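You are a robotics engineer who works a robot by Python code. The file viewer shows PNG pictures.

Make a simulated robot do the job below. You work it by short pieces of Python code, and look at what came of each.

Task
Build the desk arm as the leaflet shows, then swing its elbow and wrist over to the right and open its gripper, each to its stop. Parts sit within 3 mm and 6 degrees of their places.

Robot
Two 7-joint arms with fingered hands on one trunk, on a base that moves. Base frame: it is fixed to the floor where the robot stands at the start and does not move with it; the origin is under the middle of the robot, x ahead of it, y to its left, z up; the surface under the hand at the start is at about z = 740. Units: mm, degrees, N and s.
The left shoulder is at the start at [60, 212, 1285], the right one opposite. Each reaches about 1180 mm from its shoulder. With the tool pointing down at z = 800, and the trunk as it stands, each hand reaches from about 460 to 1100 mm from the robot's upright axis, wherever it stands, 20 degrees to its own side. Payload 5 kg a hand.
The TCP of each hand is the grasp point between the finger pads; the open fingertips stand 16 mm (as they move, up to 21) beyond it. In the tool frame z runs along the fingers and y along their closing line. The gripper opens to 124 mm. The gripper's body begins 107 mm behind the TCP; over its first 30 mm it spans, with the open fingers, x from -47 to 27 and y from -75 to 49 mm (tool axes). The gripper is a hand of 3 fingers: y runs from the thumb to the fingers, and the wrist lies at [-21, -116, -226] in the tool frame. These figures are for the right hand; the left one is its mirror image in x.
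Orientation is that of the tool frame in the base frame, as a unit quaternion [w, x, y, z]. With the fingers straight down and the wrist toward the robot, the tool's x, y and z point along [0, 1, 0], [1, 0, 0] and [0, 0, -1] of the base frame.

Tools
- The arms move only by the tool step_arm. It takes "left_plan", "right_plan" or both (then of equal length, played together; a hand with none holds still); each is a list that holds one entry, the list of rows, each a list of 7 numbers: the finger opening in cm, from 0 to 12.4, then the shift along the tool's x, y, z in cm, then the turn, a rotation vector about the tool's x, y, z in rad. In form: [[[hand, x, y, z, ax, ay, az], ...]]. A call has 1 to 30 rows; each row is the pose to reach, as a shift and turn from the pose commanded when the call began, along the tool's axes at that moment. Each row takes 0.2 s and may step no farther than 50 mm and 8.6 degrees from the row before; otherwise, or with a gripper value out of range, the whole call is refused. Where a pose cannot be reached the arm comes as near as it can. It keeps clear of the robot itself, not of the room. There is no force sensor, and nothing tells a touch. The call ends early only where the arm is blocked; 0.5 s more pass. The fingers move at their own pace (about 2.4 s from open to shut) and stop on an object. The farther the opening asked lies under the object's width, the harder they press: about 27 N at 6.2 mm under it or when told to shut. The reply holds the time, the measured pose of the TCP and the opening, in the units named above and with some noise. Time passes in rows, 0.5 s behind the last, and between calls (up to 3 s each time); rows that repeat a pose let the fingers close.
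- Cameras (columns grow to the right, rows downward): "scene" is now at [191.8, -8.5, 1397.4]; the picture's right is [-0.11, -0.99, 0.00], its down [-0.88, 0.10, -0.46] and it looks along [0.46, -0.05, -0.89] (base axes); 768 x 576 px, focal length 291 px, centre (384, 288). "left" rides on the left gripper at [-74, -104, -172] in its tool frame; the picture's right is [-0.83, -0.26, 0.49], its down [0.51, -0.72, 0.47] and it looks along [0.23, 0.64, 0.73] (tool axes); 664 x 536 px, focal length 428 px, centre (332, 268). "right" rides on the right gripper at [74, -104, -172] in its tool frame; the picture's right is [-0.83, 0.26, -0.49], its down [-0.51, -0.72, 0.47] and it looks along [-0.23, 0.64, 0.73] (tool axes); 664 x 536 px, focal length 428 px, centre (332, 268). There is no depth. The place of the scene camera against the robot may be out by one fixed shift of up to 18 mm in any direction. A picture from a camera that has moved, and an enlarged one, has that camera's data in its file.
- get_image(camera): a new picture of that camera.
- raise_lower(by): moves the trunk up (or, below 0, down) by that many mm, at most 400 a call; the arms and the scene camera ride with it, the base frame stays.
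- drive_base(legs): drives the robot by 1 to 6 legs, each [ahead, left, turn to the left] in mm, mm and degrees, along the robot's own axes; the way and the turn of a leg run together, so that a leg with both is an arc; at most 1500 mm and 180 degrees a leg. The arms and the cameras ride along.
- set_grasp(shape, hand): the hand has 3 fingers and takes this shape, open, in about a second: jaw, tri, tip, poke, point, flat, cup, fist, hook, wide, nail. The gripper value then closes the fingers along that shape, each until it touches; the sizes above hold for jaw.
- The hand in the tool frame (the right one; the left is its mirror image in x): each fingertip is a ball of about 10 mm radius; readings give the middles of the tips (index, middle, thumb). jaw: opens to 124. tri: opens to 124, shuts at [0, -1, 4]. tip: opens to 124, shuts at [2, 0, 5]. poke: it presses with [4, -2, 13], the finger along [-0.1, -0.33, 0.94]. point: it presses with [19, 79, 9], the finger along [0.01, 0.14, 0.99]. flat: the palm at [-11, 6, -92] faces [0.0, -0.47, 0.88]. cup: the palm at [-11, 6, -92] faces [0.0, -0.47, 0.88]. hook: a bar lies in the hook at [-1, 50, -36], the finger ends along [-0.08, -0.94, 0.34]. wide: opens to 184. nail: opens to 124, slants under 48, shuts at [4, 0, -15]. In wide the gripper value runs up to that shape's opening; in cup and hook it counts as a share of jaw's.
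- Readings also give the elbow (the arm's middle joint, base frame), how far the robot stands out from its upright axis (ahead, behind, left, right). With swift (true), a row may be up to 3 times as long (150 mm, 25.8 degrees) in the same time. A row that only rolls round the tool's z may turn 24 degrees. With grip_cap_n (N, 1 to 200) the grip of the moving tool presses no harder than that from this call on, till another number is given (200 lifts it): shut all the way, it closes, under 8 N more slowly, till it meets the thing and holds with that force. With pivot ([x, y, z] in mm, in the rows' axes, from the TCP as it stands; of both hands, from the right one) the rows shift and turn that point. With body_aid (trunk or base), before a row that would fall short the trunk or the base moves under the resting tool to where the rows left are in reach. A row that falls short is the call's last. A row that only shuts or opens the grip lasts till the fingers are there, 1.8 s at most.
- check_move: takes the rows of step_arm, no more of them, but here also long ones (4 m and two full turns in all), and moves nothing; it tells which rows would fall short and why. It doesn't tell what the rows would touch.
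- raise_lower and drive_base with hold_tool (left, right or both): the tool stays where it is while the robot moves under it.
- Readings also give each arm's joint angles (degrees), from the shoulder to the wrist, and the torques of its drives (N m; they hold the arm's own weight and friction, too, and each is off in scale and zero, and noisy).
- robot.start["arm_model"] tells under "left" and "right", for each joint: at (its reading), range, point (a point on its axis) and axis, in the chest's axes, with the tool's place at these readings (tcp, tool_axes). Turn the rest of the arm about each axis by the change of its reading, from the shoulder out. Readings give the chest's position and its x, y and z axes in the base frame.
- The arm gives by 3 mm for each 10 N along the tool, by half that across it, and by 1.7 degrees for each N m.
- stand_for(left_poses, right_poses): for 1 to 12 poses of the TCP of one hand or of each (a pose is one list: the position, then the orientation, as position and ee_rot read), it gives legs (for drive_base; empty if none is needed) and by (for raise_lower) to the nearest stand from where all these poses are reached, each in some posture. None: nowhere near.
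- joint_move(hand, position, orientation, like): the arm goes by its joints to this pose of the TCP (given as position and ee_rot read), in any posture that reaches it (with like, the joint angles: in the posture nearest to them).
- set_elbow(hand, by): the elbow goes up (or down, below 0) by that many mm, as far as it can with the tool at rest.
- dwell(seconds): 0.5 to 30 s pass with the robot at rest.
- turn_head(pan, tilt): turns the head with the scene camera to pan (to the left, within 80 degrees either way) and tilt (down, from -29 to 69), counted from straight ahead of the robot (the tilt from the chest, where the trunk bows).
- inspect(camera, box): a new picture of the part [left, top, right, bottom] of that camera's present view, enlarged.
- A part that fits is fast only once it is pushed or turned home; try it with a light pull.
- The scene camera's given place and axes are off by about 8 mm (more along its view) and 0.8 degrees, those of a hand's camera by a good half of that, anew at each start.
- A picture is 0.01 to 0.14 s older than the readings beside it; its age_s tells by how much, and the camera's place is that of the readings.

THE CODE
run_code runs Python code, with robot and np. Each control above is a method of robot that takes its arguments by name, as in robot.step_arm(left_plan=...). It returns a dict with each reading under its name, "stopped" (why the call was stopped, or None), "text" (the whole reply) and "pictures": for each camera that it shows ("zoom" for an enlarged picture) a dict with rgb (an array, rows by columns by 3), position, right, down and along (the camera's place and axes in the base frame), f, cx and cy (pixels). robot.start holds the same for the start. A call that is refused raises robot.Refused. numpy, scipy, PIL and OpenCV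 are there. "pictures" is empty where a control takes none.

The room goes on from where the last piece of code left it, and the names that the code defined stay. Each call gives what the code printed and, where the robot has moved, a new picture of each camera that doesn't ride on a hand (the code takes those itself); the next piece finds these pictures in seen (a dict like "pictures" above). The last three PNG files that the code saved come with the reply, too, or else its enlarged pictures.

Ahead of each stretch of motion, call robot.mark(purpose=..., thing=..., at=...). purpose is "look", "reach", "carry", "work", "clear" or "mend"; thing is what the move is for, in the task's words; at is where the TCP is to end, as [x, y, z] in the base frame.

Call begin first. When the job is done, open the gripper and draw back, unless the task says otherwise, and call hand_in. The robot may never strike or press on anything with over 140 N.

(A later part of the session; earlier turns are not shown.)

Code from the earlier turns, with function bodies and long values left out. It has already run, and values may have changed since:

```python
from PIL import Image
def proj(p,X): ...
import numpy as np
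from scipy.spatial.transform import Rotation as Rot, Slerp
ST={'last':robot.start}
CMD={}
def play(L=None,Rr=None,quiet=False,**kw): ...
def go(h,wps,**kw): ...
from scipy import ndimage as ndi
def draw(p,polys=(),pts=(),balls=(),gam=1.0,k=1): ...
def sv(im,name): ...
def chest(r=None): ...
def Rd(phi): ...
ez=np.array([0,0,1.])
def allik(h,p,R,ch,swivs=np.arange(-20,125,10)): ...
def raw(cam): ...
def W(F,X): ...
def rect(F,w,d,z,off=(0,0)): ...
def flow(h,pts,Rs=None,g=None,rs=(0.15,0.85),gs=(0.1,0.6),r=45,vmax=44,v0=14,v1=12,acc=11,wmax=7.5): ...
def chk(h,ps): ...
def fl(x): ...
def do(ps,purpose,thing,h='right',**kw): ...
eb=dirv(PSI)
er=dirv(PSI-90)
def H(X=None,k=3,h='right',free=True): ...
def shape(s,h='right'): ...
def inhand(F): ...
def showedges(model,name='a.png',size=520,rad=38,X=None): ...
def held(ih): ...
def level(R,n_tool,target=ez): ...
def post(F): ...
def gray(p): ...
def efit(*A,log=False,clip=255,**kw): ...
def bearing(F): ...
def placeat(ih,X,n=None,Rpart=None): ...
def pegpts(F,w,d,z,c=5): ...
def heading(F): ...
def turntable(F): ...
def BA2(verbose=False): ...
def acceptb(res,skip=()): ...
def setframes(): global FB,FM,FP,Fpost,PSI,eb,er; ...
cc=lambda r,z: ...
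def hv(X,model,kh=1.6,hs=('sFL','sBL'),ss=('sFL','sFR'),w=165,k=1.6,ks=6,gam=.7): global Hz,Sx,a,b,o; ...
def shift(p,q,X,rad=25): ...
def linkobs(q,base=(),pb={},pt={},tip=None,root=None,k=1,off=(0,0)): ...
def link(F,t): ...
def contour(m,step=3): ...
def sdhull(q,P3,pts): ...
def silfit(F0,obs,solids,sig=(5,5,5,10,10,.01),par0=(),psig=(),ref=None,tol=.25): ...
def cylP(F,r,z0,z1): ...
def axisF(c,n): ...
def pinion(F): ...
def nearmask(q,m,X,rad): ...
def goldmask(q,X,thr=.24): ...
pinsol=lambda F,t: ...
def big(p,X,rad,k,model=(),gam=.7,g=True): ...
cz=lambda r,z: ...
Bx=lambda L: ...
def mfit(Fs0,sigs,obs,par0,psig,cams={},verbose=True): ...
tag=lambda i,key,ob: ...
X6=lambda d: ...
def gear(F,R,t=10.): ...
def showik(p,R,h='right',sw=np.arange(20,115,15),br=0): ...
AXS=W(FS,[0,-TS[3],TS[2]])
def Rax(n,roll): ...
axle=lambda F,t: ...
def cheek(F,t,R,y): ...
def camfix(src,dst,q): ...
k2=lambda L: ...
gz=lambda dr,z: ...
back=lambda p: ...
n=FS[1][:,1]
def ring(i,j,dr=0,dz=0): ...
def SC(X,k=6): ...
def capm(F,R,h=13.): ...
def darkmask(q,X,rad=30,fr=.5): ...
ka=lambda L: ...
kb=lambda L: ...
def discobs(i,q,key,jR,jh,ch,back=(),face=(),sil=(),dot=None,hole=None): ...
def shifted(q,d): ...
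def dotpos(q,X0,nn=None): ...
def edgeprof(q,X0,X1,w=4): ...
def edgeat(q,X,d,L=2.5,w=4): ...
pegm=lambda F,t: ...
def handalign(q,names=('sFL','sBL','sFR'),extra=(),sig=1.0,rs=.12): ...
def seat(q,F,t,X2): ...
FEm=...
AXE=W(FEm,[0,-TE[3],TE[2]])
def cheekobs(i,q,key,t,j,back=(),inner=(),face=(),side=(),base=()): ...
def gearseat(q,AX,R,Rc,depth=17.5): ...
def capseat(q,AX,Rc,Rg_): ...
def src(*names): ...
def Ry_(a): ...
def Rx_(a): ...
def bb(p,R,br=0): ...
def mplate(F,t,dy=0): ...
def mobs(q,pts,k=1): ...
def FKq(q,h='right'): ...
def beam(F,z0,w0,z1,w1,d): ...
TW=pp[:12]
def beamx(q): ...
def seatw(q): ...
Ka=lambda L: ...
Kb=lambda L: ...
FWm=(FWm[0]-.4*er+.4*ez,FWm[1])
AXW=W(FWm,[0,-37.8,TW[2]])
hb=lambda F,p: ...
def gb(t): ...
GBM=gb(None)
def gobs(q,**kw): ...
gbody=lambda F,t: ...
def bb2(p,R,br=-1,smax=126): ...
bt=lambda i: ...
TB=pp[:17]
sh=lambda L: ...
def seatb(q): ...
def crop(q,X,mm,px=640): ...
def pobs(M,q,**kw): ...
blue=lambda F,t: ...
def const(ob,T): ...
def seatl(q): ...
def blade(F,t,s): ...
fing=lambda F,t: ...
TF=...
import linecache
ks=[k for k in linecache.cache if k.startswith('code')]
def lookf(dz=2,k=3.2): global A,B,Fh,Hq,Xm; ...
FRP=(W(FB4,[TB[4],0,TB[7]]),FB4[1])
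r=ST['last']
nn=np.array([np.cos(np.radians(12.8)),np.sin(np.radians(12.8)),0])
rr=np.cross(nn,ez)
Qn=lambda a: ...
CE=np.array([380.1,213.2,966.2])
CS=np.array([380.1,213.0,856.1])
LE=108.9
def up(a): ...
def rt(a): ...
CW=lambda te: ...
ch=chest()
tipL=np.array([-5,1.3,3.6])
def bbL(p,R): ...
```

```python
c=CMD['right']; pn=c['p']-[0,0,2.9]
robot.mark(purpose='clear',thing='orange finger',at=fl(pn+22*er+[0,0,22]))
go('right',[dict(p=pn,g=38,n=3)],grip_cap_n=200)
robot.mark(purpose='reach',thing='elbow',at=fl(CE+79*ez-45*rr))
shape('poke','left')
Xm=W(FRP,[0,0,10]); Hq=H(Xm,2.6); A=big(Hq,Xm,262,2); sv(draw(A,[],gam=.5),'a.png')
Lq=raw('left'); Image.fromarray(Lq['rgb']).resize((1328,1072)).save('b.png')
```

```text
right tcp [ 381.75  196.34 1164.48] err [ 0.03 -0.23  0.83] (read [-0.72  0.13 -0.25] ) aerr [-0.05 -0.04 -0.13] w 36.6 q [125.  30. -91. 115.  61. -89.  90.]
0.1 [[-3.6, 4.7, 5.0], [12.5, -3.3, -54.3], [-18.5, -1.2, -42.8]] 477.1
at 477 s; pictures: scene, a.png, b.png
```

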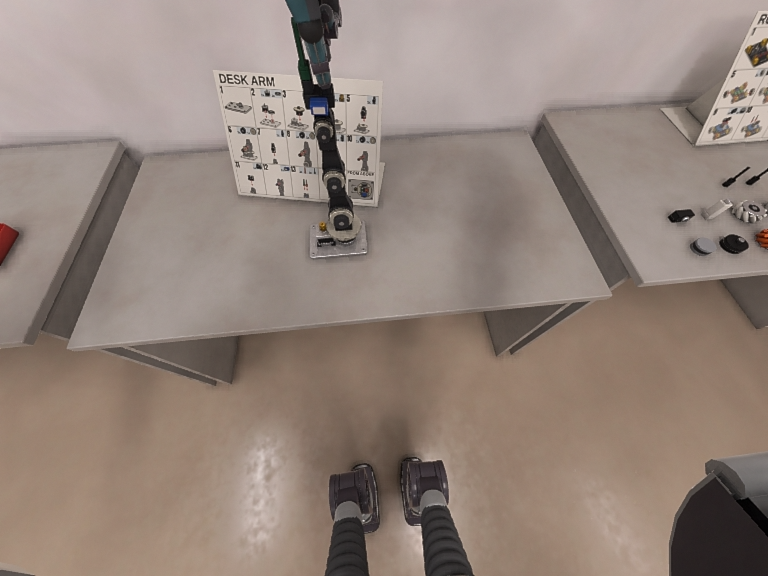

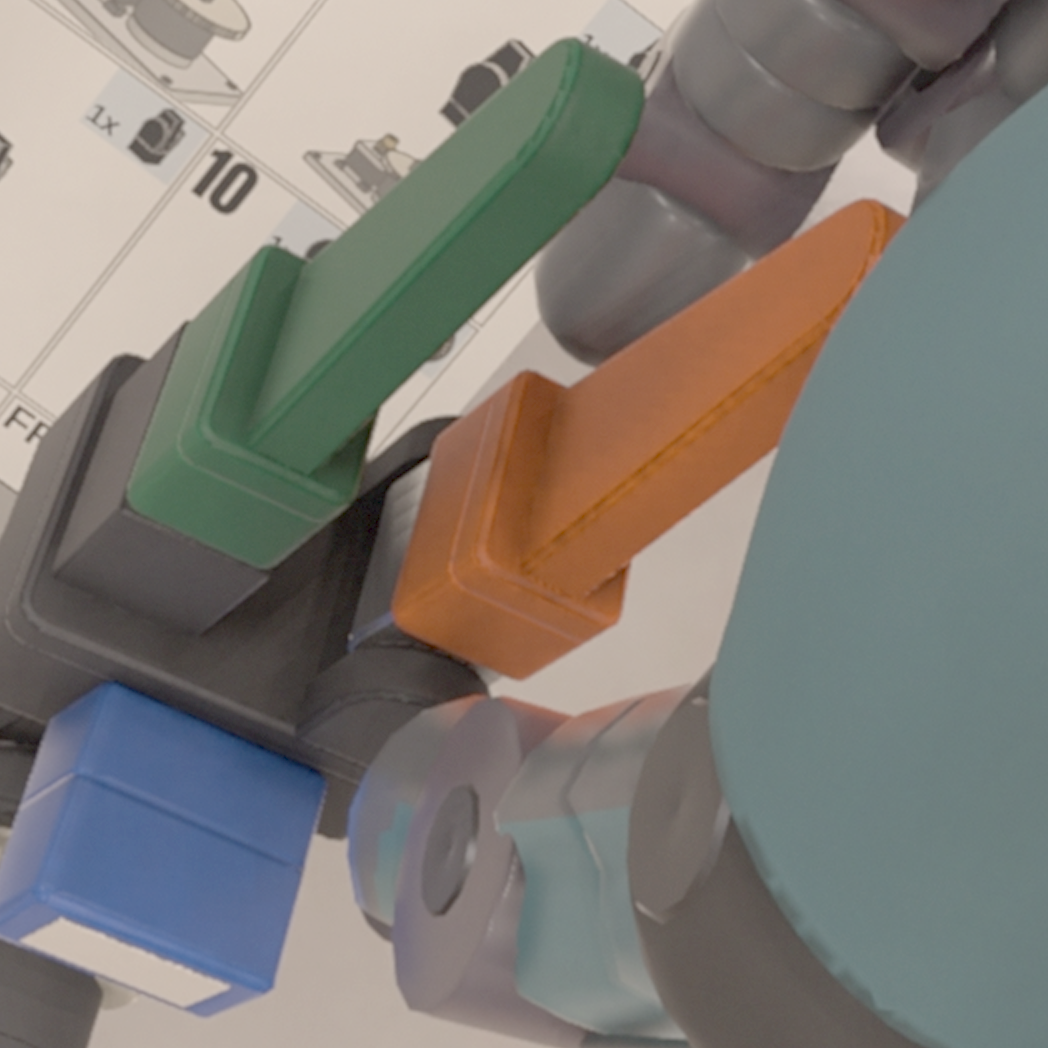

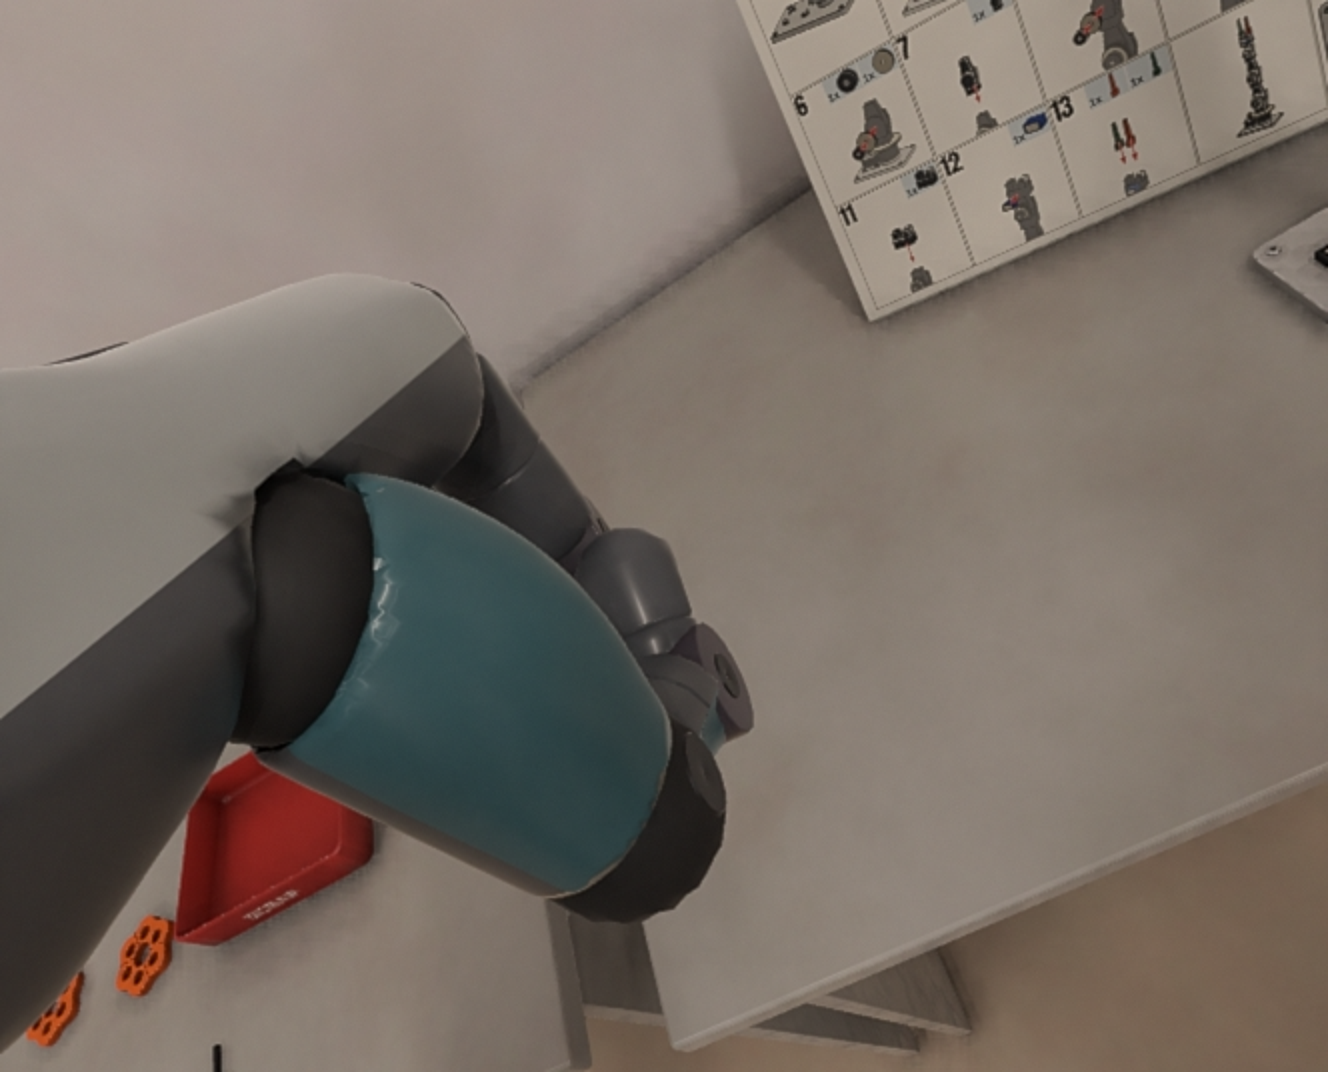

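```python
CMD['left']['g']=0.
tipL=np.array([-3.6,4.7,5.0])
SPH=[((-5,12,-16),12),((-7,24,-38),13),((-9,36,-62),14),((-9,35,-100),17),((12.5,-3,-54),10),((14,22,-48),13),((16,36,-70),16),((-18.5,-1.2,-42.8),12),((-17,12,-40),8),((-17,-22,-44),14),((-12,-42,-58),15),((-5,-50,-90),22),((4,-15,-125),42),((-74,-104,-172),25),((15,-80,-190),50)]
BX_E=[((-15,-12,0),(15,12,67)),((-15.6,-19.6,67),(15.6,19.6,88)),((-18,-42,91),(18,52,127))]
BX_W=[((-12,-9,0),(12,9,31)),((-24,-16,31),(24,16,52)),((-14,-38,33),(14,-16,49)),((-22,-16,52),(22,16,88)),((-17.5,-9.5,88),(17.5,9.5,140))]
BX_S=[((-22,-45,-22),(22,55,22)),((-20,-24,-90),(20,24,0))]
def dbox(X,O,a,bx):
    l=np.array([(X-O)@rt(a),(X-O)@nn,(X-O)@up(a)]); return min(np.linalg.norm(np.maximum(0,np.maximum(np.array(lo)-l,l-np.array(hi)))) for lo,hi in bx)
def dist(X,te,tw): return min(dbox(X,CE,te,BX_E),dbox(X,CW(te),te+tw,BX_W),dbox(X,CE,0,BX_S))
def clr(p,R,te,tw,S=None):
    d=[(dist(p+R@np.array(c),te,tw)-r,i) for i,(c,r) in enumerate(S or SPH)]; m=min(d); return round(m[0],1),m[1]
def bbL(p,R):
    s=[o for o in allik('left',p,R,ch,np.arange(0,127,7)) if o[1][5]<0 and o[1][0]>-40 and o[1][2]>-70]
    if not s: return None
    o=max(s,key=lambda o:o[2]); return int(o[0]),round(o[2]),np.round(o[1]).astype(int).tolist()
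RL=lambda al,phi=-15,pt=28:Qn(-al)@Rd(phi)@Rx_(-pt)
for phi,pt in ((-15,28),(-25,30)):
  print('---',phi,pt)
  for te,al in [(0,45),(0,55),(30,30),(60,15),(90,0)]:
    R=RL(al,phi,pt); X=CE+78*up(te)-24.5*rt(te); p=X-R@tipL; fd=R@[.1,-.33,.94]
    print(te,al,bbL(p,R),'finger(r,n,up)',np.round([fd@rt(te),fd@nn,fd@up(te)],2),clr(p,R,te,0))
  for te,tw,al in [(45,0,20),(45,45,10),(60,60,5),(75,75,-15),(90,90,-30)]:
    R=RL(al,phi,pt); X=CW(te)+62*up(te+tw)-31*rt(te+tw); p=X-R@tipL; print(te,tw,al,bbL(p,R),clr(p,R,te,tw))
```

```text
--- -15 28
0 45 (0, 22, [29, 1, 6, 122, 57, -55, -2]) finger(r,n,up) [ 0.68  0.18 -0.71] (np.float64(10.3), 0)
0 55 (7, 24, [26, 6, 3, 120, 66, -43, 1]) finger(r,n,up) [ 0.8   0.18 -0.58] (np.float64(12.7), 0)
30 30 (0, 18, [33, 0, 0, 126, 41, -63, -1]) finger(r,n,up) [ 0.84  0.18 -0.51] (np.float64(13.8), 0)
60 15 (0, 18, [35, -2, -8, 126, 26, -70, -4]) finger(r,n,up) [ 0.95  0.18 -0.27] (np.float64(16.8), 0)
90 0 (0, 19, [36, -3, -14, 125, 13, -75, -9]) finger(r,n,up) [ 0.98  0.18 -0.02] (np.float64(18.9), 0)
45 0 20 (0, 16, [42, -4, -11, 128, 22, -75, 6]) (np.float64(17.1), 0)
45 45 10 (7, 19, [44, -1, -22, 125, 14, -75, 9]) (np.float64(17.2), 0)
60 60 5 (14, 22, [44, 4, -30, 122, 9, -71, 13]) (np.float64(12.8), 0)
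75 75 -15 (21, 26, [48, 6, -39, 118, -1, -78, 9]) (np.float64(10.3), 0)
90 90 -30 (28, 30, [50, 10, -47, 114, -7, -82, 7]) (np.float64(0.9), 4)
--- -25 30
0 45 (7, 27, [29, 7, 4, 117, 75, -49, -16]) finger(r,n,up) [ 0.72  0.21 -0.67] (np.float64(11.0), 0)
0 55 (14, 29, [27, 12, -1, 115, 88, -36, -20]) finger(r,n,up) [ 0.82  0.21 -0.53] (np.float64(13.3), 0)
30 30 (0, 22, [33, 0, 3, 122, 55, -62, -15]) finger(r,n,up) [ 0.86  0.21 -0.46] (np.float64(14.4), 0)
60 15 (0, 21, [36, -1, -4, 123, 40, -69, -15]) finger(r,n,up) [ 0.95  0.21 -0.22] (np.float64(17.3), 0)
90 0 (7, 21, [38, 3, -14, 123, 28, -71, -13]) finger(r,n,up) [0.98 0.21 0.03] (np.float64(18.7), 0)
45 0 20 (0, 19, [42, -3, -8, 125, 36, -71, -4]) (np.float64(17.4), 0)
45 45 10 (7, 20, [44, 1, -18, 124, 27, -71, -1]) (np.float64(16.7), 0)
60 60 5 (14, 23, [43, 5, -26, 121, 22, -65, 2]) (np.float64(12.1), 0)
75 75 -15 (21, 27, [48, 8, -35, 117, 12, -74, 0]) (np.float64(7.8), 10)
90 90 -30 (21, 30, [47, 7, -38, 114, 3, -80, -8]) (np.float64(-3.7), 4)
at 477 s; pictures: none, as the robot has not moved
```

```python
RL=lambda al,phi=-20,pt=28:Qn(-al)@Rd(phi)@Rx_(-pt)
def poseE(te,gap=0,d=78):
    R=RL(50-.6*te); X=CE+d*up(te)-(24.5+gap)*rt(te); return X-R@tipL,R,0.
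pe,Re,_=poseE(0,12)
psL=flow('left',[pe-95*rr+[0,0,45]-25*nn,pe],Rs=[Re],rs=(.05,.8),r=60,v0=8,v1=6,acc=8,vmax=40)
c=CMD['right']; pw=np.r_[(CE+390*rr)[:2],1165]
psR=flow('right',[c['p']+22*er+[0,0,22],c['p']+110*er+[0,0,30],pw],r=45,v0=9,v1=10)
print(len(psL),len(psR)); chk('left',psL); chk('right',psR)
for i in range(0,max(len(psL),len(psR)),2):
    a_=psL[min(i,len(psL)-1)]; b_=psR[min(i,len(psR)-1)]
    print(np.round(a_[0]),clr(a_[0],a_[1],0,0),np.round(b_[0]),round(np.linalg.norm(a_[0]-b_[0])))
sav=dict(CMD['left'])
allps=psL+[poseE(t) for t in np.arange(0,91,6)]
chk('left',allps)
```

```text
16 12
every row is in reach
every row is in reach
[  51.  590. 1089.] (np.float64(432.8), 2) [ 384.  187. 1173.] 529
[  86.  558. 1088.] (np.float64(393.6), 2) [ 395.  138. 1189.] 531
[ 140.  508. 1088.] (np.float64(331.3), 0) [ 413.   59. 1190.] 535
[ 196.  456. 1087.] (np.float64(262.4), 0) [ 432.  -20. 1181.] 540
[ 252.  405. 1086.] (np.float64(195.5), 0) [ 450.  -99. 1173.] 548
[ 307.  352. 1083.] (np.float64(128.0), 0) [ 463. -154. 1167.] 536
[ 345.  296. 1063.] (np.float64(68.5), 0) [ 467. -167. 1165.] 490
[ 363.  262. 1045.] (np.float64(32.3), 0) [ 467. -167. 1165.] 457
every row is in reach
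at 477 s; pictures: scene
```

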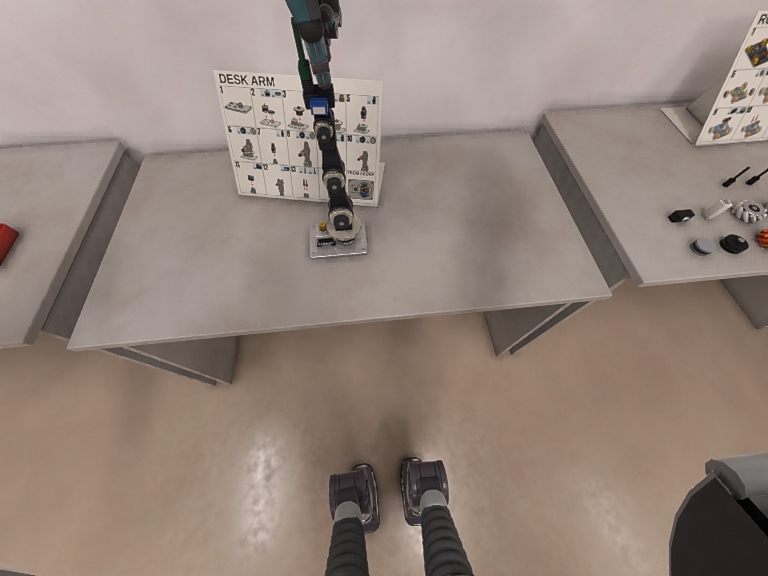

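```python
robot.mark(purpose='reach',thing='elbow',at=fl(pe))
play(L=psL,Rr=psR); print(ST['last']['left_fingertips'])
def Fl(O,a): return (O,np.stack([rt(a),nn,up(a)],1))
def armmodel(ts,te,tw,tj=0):
    ce=CS+(CE[2]-CS[2])*up(ts)+(CE-CS)*[1,1,0]; cw=ce+LE*up(ts+te); a=ts+te+tw
    Fb=Fl(cw+31.5*up(a),a); cj=W(Fb,[14.1,0,30.5]); Fo=Fl(cj+9.3*up(a+tj),a+tj); Fw=Fl(ce+67.3*up(ts+te),ts+te)
    cir=lambda O,y,R:np.array([O+y*nn+R*(np.cos(t)*rr+np.sin(t)*ez) for t in np.linspace(0,2*np.pi,40)])
    return [(GBM[k](Fb,TB),0) for k in ('base','top')]+fing((W(Fb,[TB[3],0,TB[7]+1]),Fb[1]),TF)+fing(Fo,TF)+[(rect(Fw,31.2,39.3,0),1),(rect(Fw,31.2,39.3,20),1),(cir(cw,-42,8),3),(cir(ce,-42,8),3),(cir(CS,-42,8),3)]
Xs=CE+100*ez; B=big(SC(Xs,2),Xs,262,2); sv(draw(B,armmodel(0,0,0),gam=.55),'b.png')
Xs=CE+78*ez-25*rr; B2=big(SC(Xs,6),Xs,175,3); sv(draw(B2,armmodel(0,0,0),gam=.5),'c.png')
A=big(H(Xs,1.6,h='left'),Xs,262,2); sv(draw(A,armmodel(0,0,0),gam=.5),'a.png')
```

```text
left tcp [ 367.98  255.27 1041.6 ] err [0.7 1.5 1. ] (read [0.72 1.13 0.89] ) aerr [ 0.24 -0.14  0.3 ] w 0.1 q [ 28.  14.  -0. 119.  72. -40.  -4.]
right tcp [ 465.74 -166.59 1165.17] err [-0.76  0.52  0.17] (read [-2.2  -0.69 -0.2 ] ) aerr [ 0.   -0.02 -0.17] w 38.7 q [124.  72. -90. 120.  66. -73.  55.]
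[[-3.9, 1.2, 3.8], [12.8, -4.0, -56.7], [-7.7, -4.5, -49.7]]
at 481 s; pictures: scene, b.png, c.png, a.png
```

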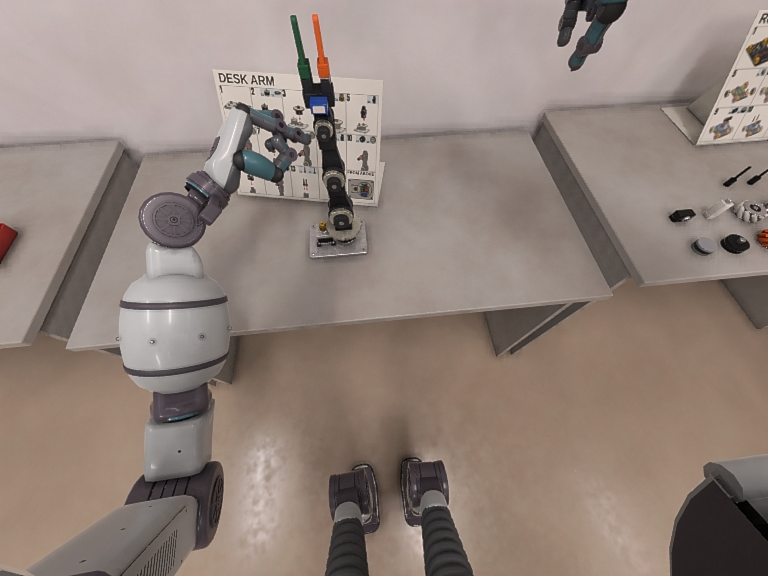

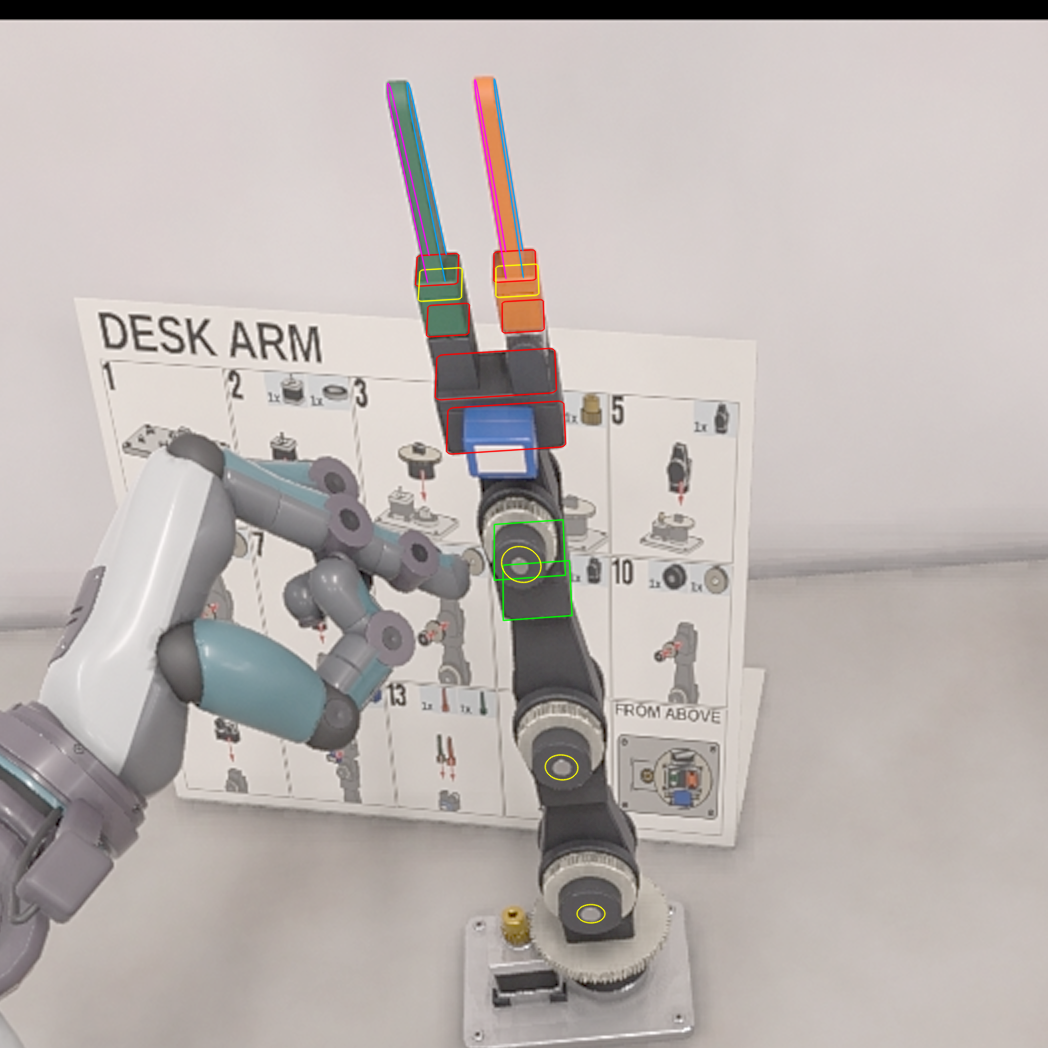

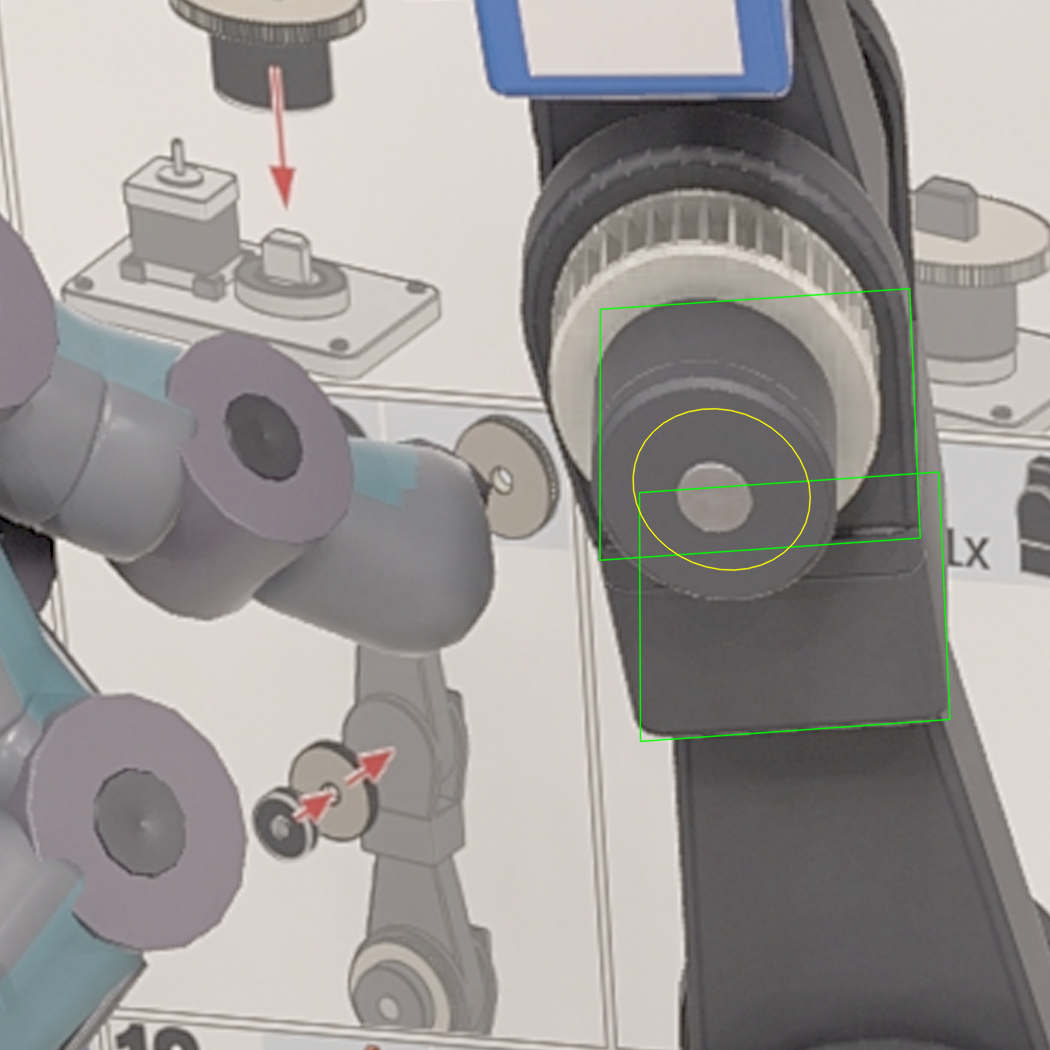

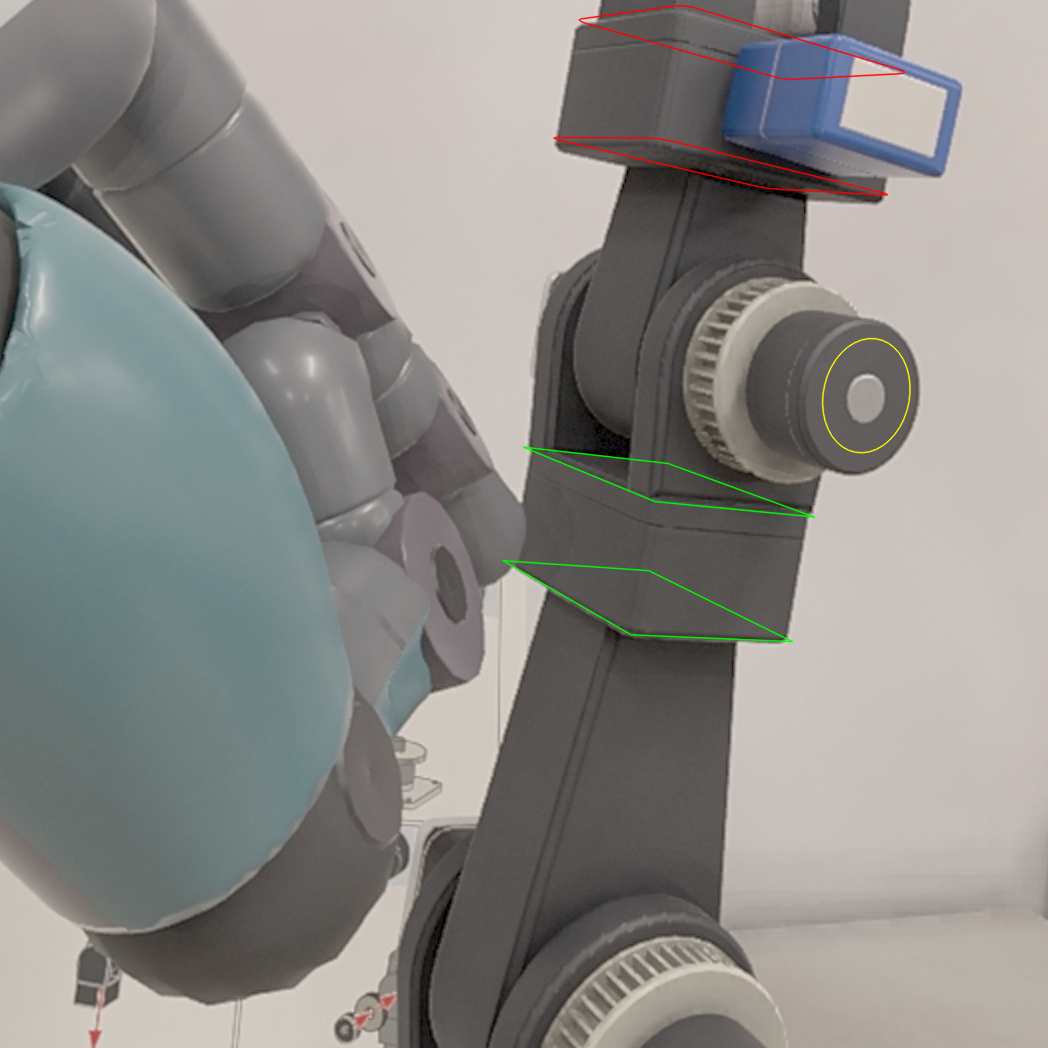

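```python
tipL=np.array([-3.9,1.2,3.8]); c=CMD['left']; Xt=c['p']+c['R']@tipL
print('cmd tip',np.round([(Xt-CE)@rr,(Xt-CE)@nn,(Xt-CE)[2]],1),proj(B2,Xt),proj(A,Xt))
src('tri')
```

```text
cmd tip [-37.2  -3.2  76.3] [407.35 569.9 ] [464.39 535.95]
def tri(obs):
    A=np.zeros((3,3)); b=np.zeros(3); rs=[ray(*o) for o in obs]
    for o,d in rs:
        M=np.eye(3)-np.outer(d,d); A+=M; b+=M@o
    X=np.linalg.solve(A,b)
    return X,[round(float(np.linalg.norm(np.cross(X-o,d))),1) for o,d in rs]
at 481 s; pictures: none, as the robot has not moved
```

```python
ps=[poseE(0,6),poseE(0,1),poseE(3),poseE(6.5),poseE(10)]
do(ps,'work','elbow',h='left'); print(ST['last']['left_fingertips'])
def seearm(ts,te,tw,tj=0,k=2,X=None):
    global B,A
    Xs=CE+90*up(te)*.8 if X is None else X
    B=big(SC(Xs,k),Xs,262,2); sv(draw(B,armmodel(ts,te,tw,tj),gam=.55),'b.png')
    Xs=CE+78*up(te); A=big(H(Xs,1.0,h='left',free=False),Xs,262,2) if 0 else None
seearm(0,10,0)
```

```text
every row is in reach
left tcp [ 375.74  235.03 1045.77] err [-0.54  6.3  -0.16] (read [-1.09  4.67 -0.33] ) aerr [ 0.2  -0.12  0.39] w 0.1 q [ 30.  14.  -3. 120.  63. -43.   1.]
[[-5.0, 1.6, 3.8], [12.8, -4.0, -56.7], [-7.7, -4.5, -49.7]]
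at 482 s; pictures: scene, b.png
```

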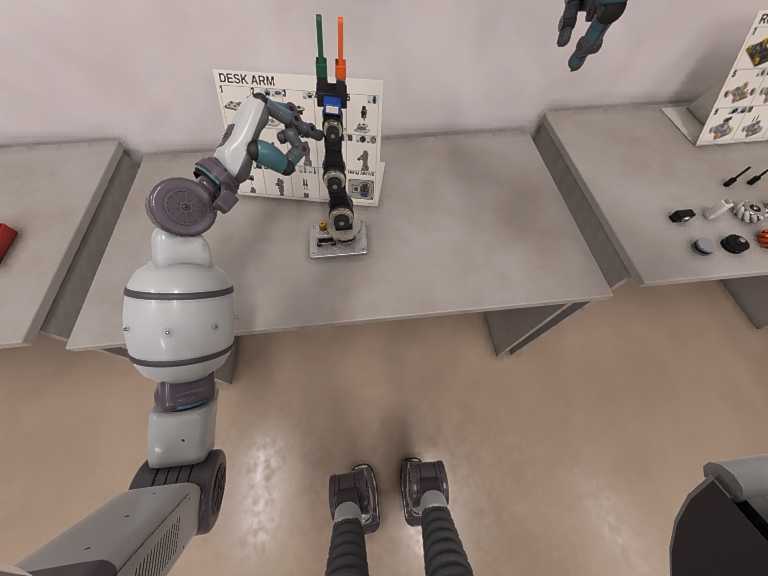

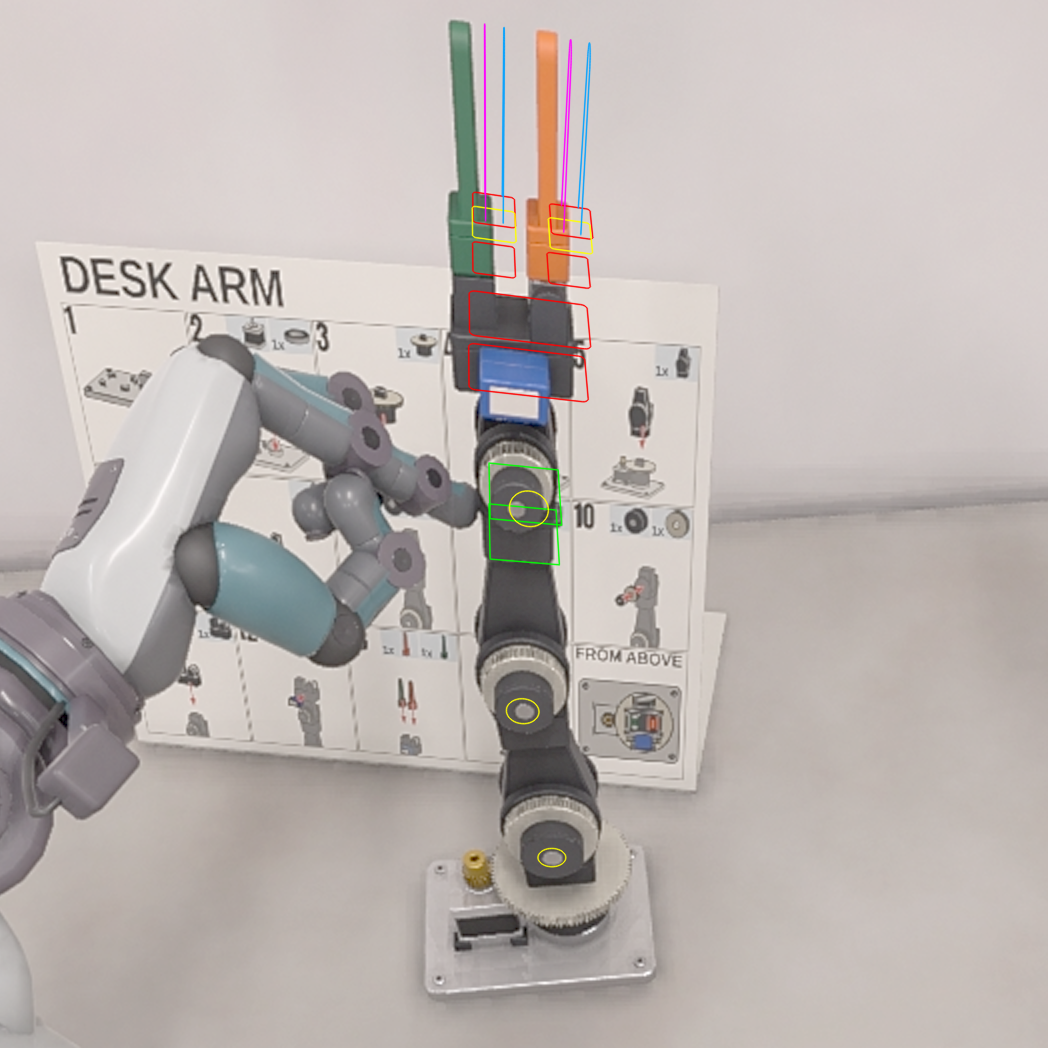

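```python
import cv2
def planeimg(q,O,y,half,res=.25):
    g=np.arange(-half,half+1e-6,res); U,V=np.meshgrid(g,-g); X=O+y*nn+U[...,None]*rr+V[...,None]*ez
    uv=proj(q,X.reshape(-1,3)).reshape(U.shape+(2,)).astype(np.float32)
    return cv2.remap(np.ascontiguousarray(q['rgb']).astype(np.float32),uv[...,0],uv[...,1],cv2.INTER_LINEAR),U,V
def axle(O,s=12):
    q=SC(O-42*nn,6); im,U,V=planeimg(q,O,-42.5,s+10); g=im.mean(2); k=np.arange(-32,33)*.25; r_=np.hypot(*np.meshgrid(k,k))
    T=np.where(r_<3.2,1.,0).astype(np.float32); m=cv2.matchTemplate(g,T,cv2.TM_CCOEFF_NORMED); i,j=np.unravel_index(m.argmax(),m.shape)
    return np.array([U[i+32,j+32],V[i+32,j+32]])+[(O-CE)@rr,(O-CE)[2]],round(float(m.max()),2)
def blades(O,a):
    q=SC(O+112*up(a),5); im,U,V=planeimg(q,O+112*up(a),0,70,.4); R_,G_,B_=im[...,0],im[...,1],im[...,2]; out={}
    for nm,m in (('green',(G_>R_*1.12)&(G_>B_*1.08)),('orange',(R_>G_*1.35)&(G_>B_*1.15))):
        lab,k=ndi.label(m)
        if not k: continue
        m=lab==1+np.argmax(ndi.sum(m,lab,range(1,k+1))); P=np.c_[U[m],V[m]]; d=np.array([np.sin(np.radians(a)),np.cos(np.radians(a))])
        for _ in range(3):
            s=P@d; t=P@[d[1],-d[0]]; hi=s.max(); ss=np.arange(hi-42,hi-12,1.5); mid=[(t[abs(s-x)<.6].min()+t[abs(s-x)<.6].max())/2 for x in ss]
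            sl=np.polyfit(ss,mid,1); d=d+sl[0]*np.array([d[1],-d[0]]); d/=np.linalg.norm(d)
        out[nm]=round(float(np.degrees(np.arctan2(d[0],d[1]))),1)
    return out
def angles(te,tw=0):
    s,m0=axle(CS,4); e,m1=axle(CE,6); w,m2=axle(CW(te)); ts=np.degrees(np.arctan2(*(e-s))); a=np.degrees(np.arctan2(*(w-e)))
    try: b_=blades(CE+w[0]*rr+w[1]*ez,a+tw)
    except Exception as ex: b_=str(ex)
    print('axles',s,e,w,(m0,m1,m2),'shoulder %.1f elbow(abs) %.1f len %.1f'%(ts,a,np.linalg.norm(w-e)),b_); return ts,a,b_
angles(8)
print(ST['last']['left_joint torques'] if 'left_joint torques' in ST['last'] else [k for k in ST['last']])
```

```text
axles [  -1.8 -110.6] [1.25 1.5 ] [ 13.66 108.09] (0.48, 0.66, 0.92) shoulder 1.6 elbow(abs) 6.6 len 107.3 {'green': 7.6, 'orange': 7.2}
[24.65, 3.24, 2.25, 13.49, 1.52, 0.78, 0.14]
at 482 s; pictures: 1932_zoom.png, 1934_zoom.png, 1936_zoom.png
```

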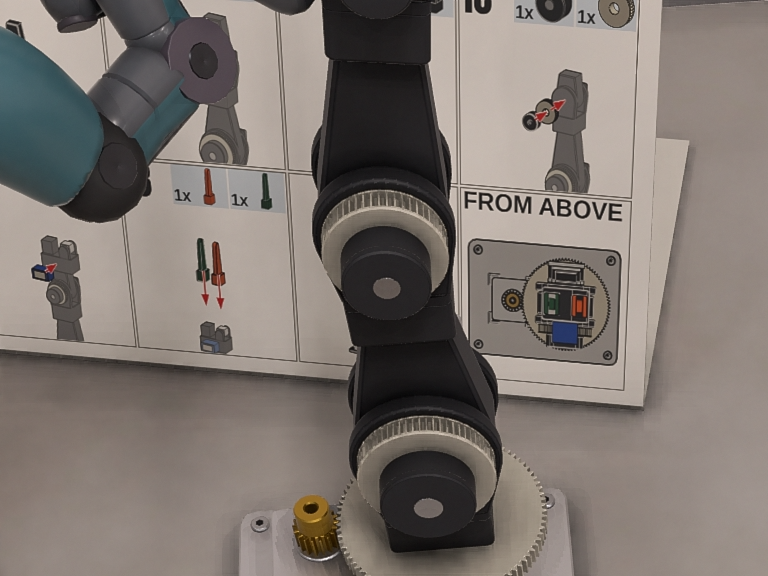

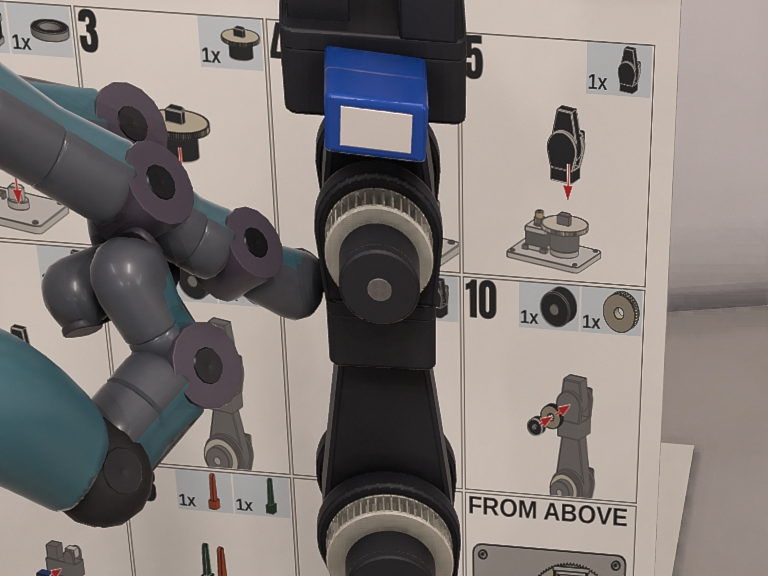

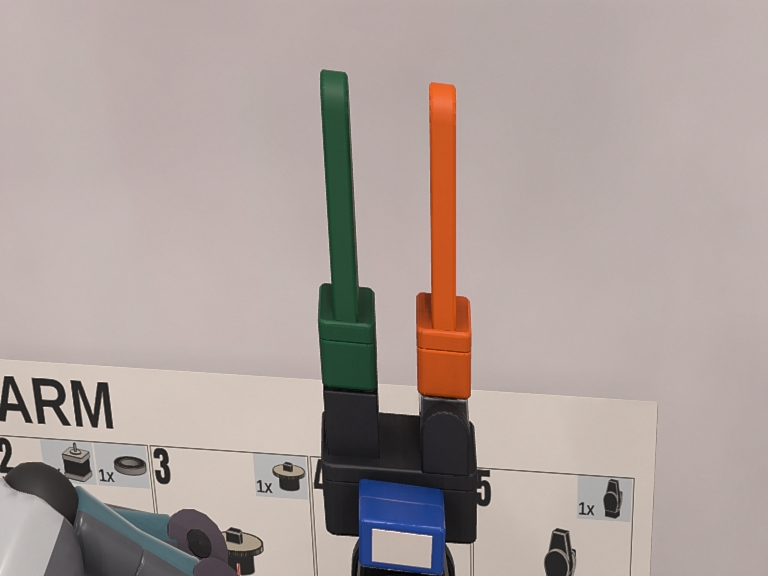

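```python
def axle(O,s=12,Ra=3.2):
    q=SC(O-42*nn,6); im,U,V=planeimg(q,O,-42.5,s+10); g=im.mean(2); k=np.arange(-32,33)*.25; r_=np.hypot(*np.meshgrid(k,k))
    T=np.where(r_<Ra,1.,0).astype(np.float32); m=cv2.matchTemplate(g,T,cv2.TM_CCOEFF_NORMED); i,j=np.unravel_index(m.argmax(),m.shape)
    return np.array([U[i+32,j+32],V[i+32,j+32]])+[(O-CE)@rr,(O-CE)[2]],round(float(m.max()),2)
def angles(te,tw=0):
    s,m0=axle(CS,4,5.0); e,m1=axle(CE,8,4.2); w,m2=axle(CW(te)); ts=np.degrees(np.arctan2(*(e-s))); a=np.degrees(np.arctan2(*(w-e)))
    try: b_=blades(CE+w[0]*rr+w[1]*ez,a+tw)
    except Exception as ex: b_=str(ex)
    print('axles',s,e,w,(m0,m1,m2),'shoulder %.1f elbow(abs) %.1f len %.1f'%(ts,a,np.linalg.norm(w-e)),b_,'tq',ST['last']['left_joint torques']); return ts,a,b_
angles(7)
do([poseE(t) for t in np.arange(14,32.1,4.5)],'work','elbow',h='left'); print(ST['last']['left_fingertips'])
ts,a_,b_=angles(29); seearm(0,a_,0)
```

```text
axles [   0.2  -110.35] [0.75 0.5 ] [ 13.77 108.09] (0.84, 0.92, 0.92) shoulder 0.3 elbow(abs) 6.9 len 108.4 {'green': 7.6, 'orange': 7.1} tq [24.65, 3.24, 2.25, 13.49, 1.52, 0.78, 0.14]
every row is in reach
left tcp [ 381.15  203.06 1047.14] err [-2.    4.53  1.88] (read [-1.65  4.18  2.14] ) aerr [ 0.09 -0.31  0.43] w 0.1 q [ 35.  14.  -8. 123.  48. -52.   5.]
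[[-3.5, 0.7, 3.3], [12.8, -4.0, -56.7], [-8.0, -5.4, -50.7]]
axles [  -0.05 -110.1 ] [0.75 0.25] [52.05 96.25] (0.84, 0.92, 0.86) shoulder 0.4 elbow(abs) 28.1 len 108.8 {'green': 28.6, 'orange': 28.7} tq [26.08, 1.58, 2.72, 10.52, 1.29, 0.98, 0.45]
at 484 s; pictures: scene, b.png
```

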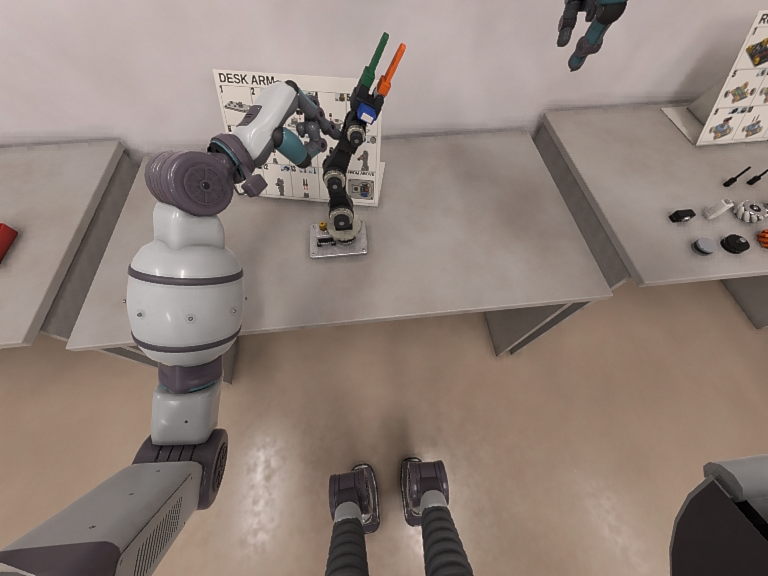

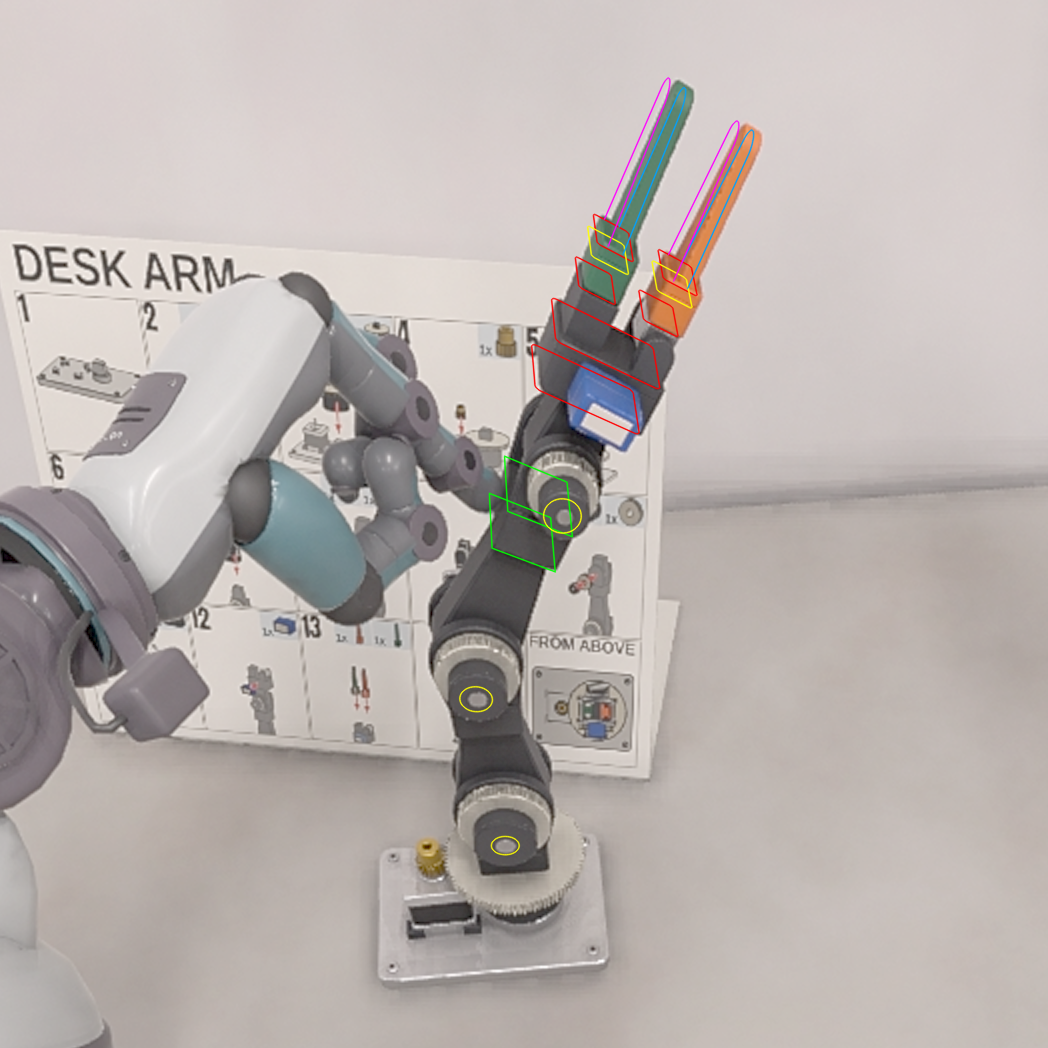

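```python
cmdE=32.; prev=a_; log=[]
robot.mark(purpose='work',thing='elbow',at=fl(poseE(60)[0]))
while cmdE<62:
    cmdE+=4.5
    r=play(L=[poseE(cmdE)],quiet=True)
    err=np.array(r['left_position'])-CMD['left']['p']
    ts,a_,b_=angles(prev+4); log.append((cmdE,a_,ts)); print('cmd',cmdE,'lag %.1f'%(cmdE-a_),'step %.1f'%(a_-prev),'err',np.round([err@rt(a_),err@nn,err@up(a_)],1))
    if r['stopped'] or a_-prev<3.2 or abs(ts)>1.3: break
    prev=a_
seearm(0,a_,0)
```

```text
axles [   0.2  -110.35] [0.5 0.5] [60.4  90.98] (0.84, 0.91, 0.87) shoulder 0.2 elbow(abs) 33.5 len 108.5 {'green': 34.1, 'orange': 34.1} tq [25.52, 2.04, 3.71, 10.14, 0.94, 0.69, 0.28]
cmd 36.5 lag 3.0 step 5.4 err [-5.3  0.9 -0.1]
axles [   0.45 -110.1 ] [0.75 0.5 ] [68.05 85.64] (0.83, 0.9, 0.87) shoulder 0.2 elbow(abs) 38.3 len 108.5 {'green': 39.0, 'orange': 39.0} tq [26.6, 1.83, 3.75, 10.79, 1.06, 1.22, 0.21]
cmd 41.0 lag 2.7 step 4.8 err [-3.   1.6 -0.2]
axles [   0.2 -109.6] [0.5  0.25] [73.58 80.51] (0.84, 0.91, 0.87) shoulder 0.2 elbow(abs) 42.3 len 108.5 {'green': 42.9, 'orange': 42.7} tq [24.9, 1.72, 4.13, 10.26, 1.17, 0.74, 0.28]
cmd 45.5 lag 3.2 step 4.0 err [-5.4  1.2  0.3]
axles [   0.45 -110.35] [0.5 0. ] [80.   74.22] (0.84, 0.91, 0.87) shoulder 0.0 elbow(abs) 47.0 len 108.8 {'green': 47.5, 'orange': 47.5} tq [24.52, 0.98, 2.34, 9.0, 1.02, 0.52, 0.08]
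cmd 50.0 lag 3.0 step 4.7 err [-5.7  0.7  2. ]
axles [   0.45 -110.35] [0.5  0.25] [85.84 67.83] (0.84, 0.92, 0.84) shoulder 0.0 elbow(abs) 51.6 len 108.9 {'green': 52.1, 'orange': 52.1} tq [25.94, 1.38, 5.31, 9.59, 0.84, 0.83, 0.07]
cmd 54.5 lag 2.9 step 4.7 err [-5.   2.  -0.3]
axles [   0.45 -110.1 ] [0.5 0.5] [91.38 60.48] (0.83, 0.89, 0.84) shoulder 0.0 elbow(abs) 56.6 len 108.9 {'green': 57.0, 'orange': 57.0} tq [25.71, 1.36, 4.66, 8.75, 0.92, 0.61, 0.1]
cmd 59.0 lag 2.4 step 4.9 err [-3.4  1.2 -0.2]
axles [   0.7 -110.1] [0.75 0.25] [95.85 53.25] (0.83, 0.92, 0.84) shoulder 0.0 elbow(abs) 60.9 len 108.9 {'green': 61.7, 'orange': 61.5} tq [26.74, -0.13, 4.86, 9.15, 0.91, 0.85, 0.13]
cmd 63.5 lag 2.6 step 4.3 err [-4.6  1.9 -0.1]
at 489 s; pictures: scene, b.png
```

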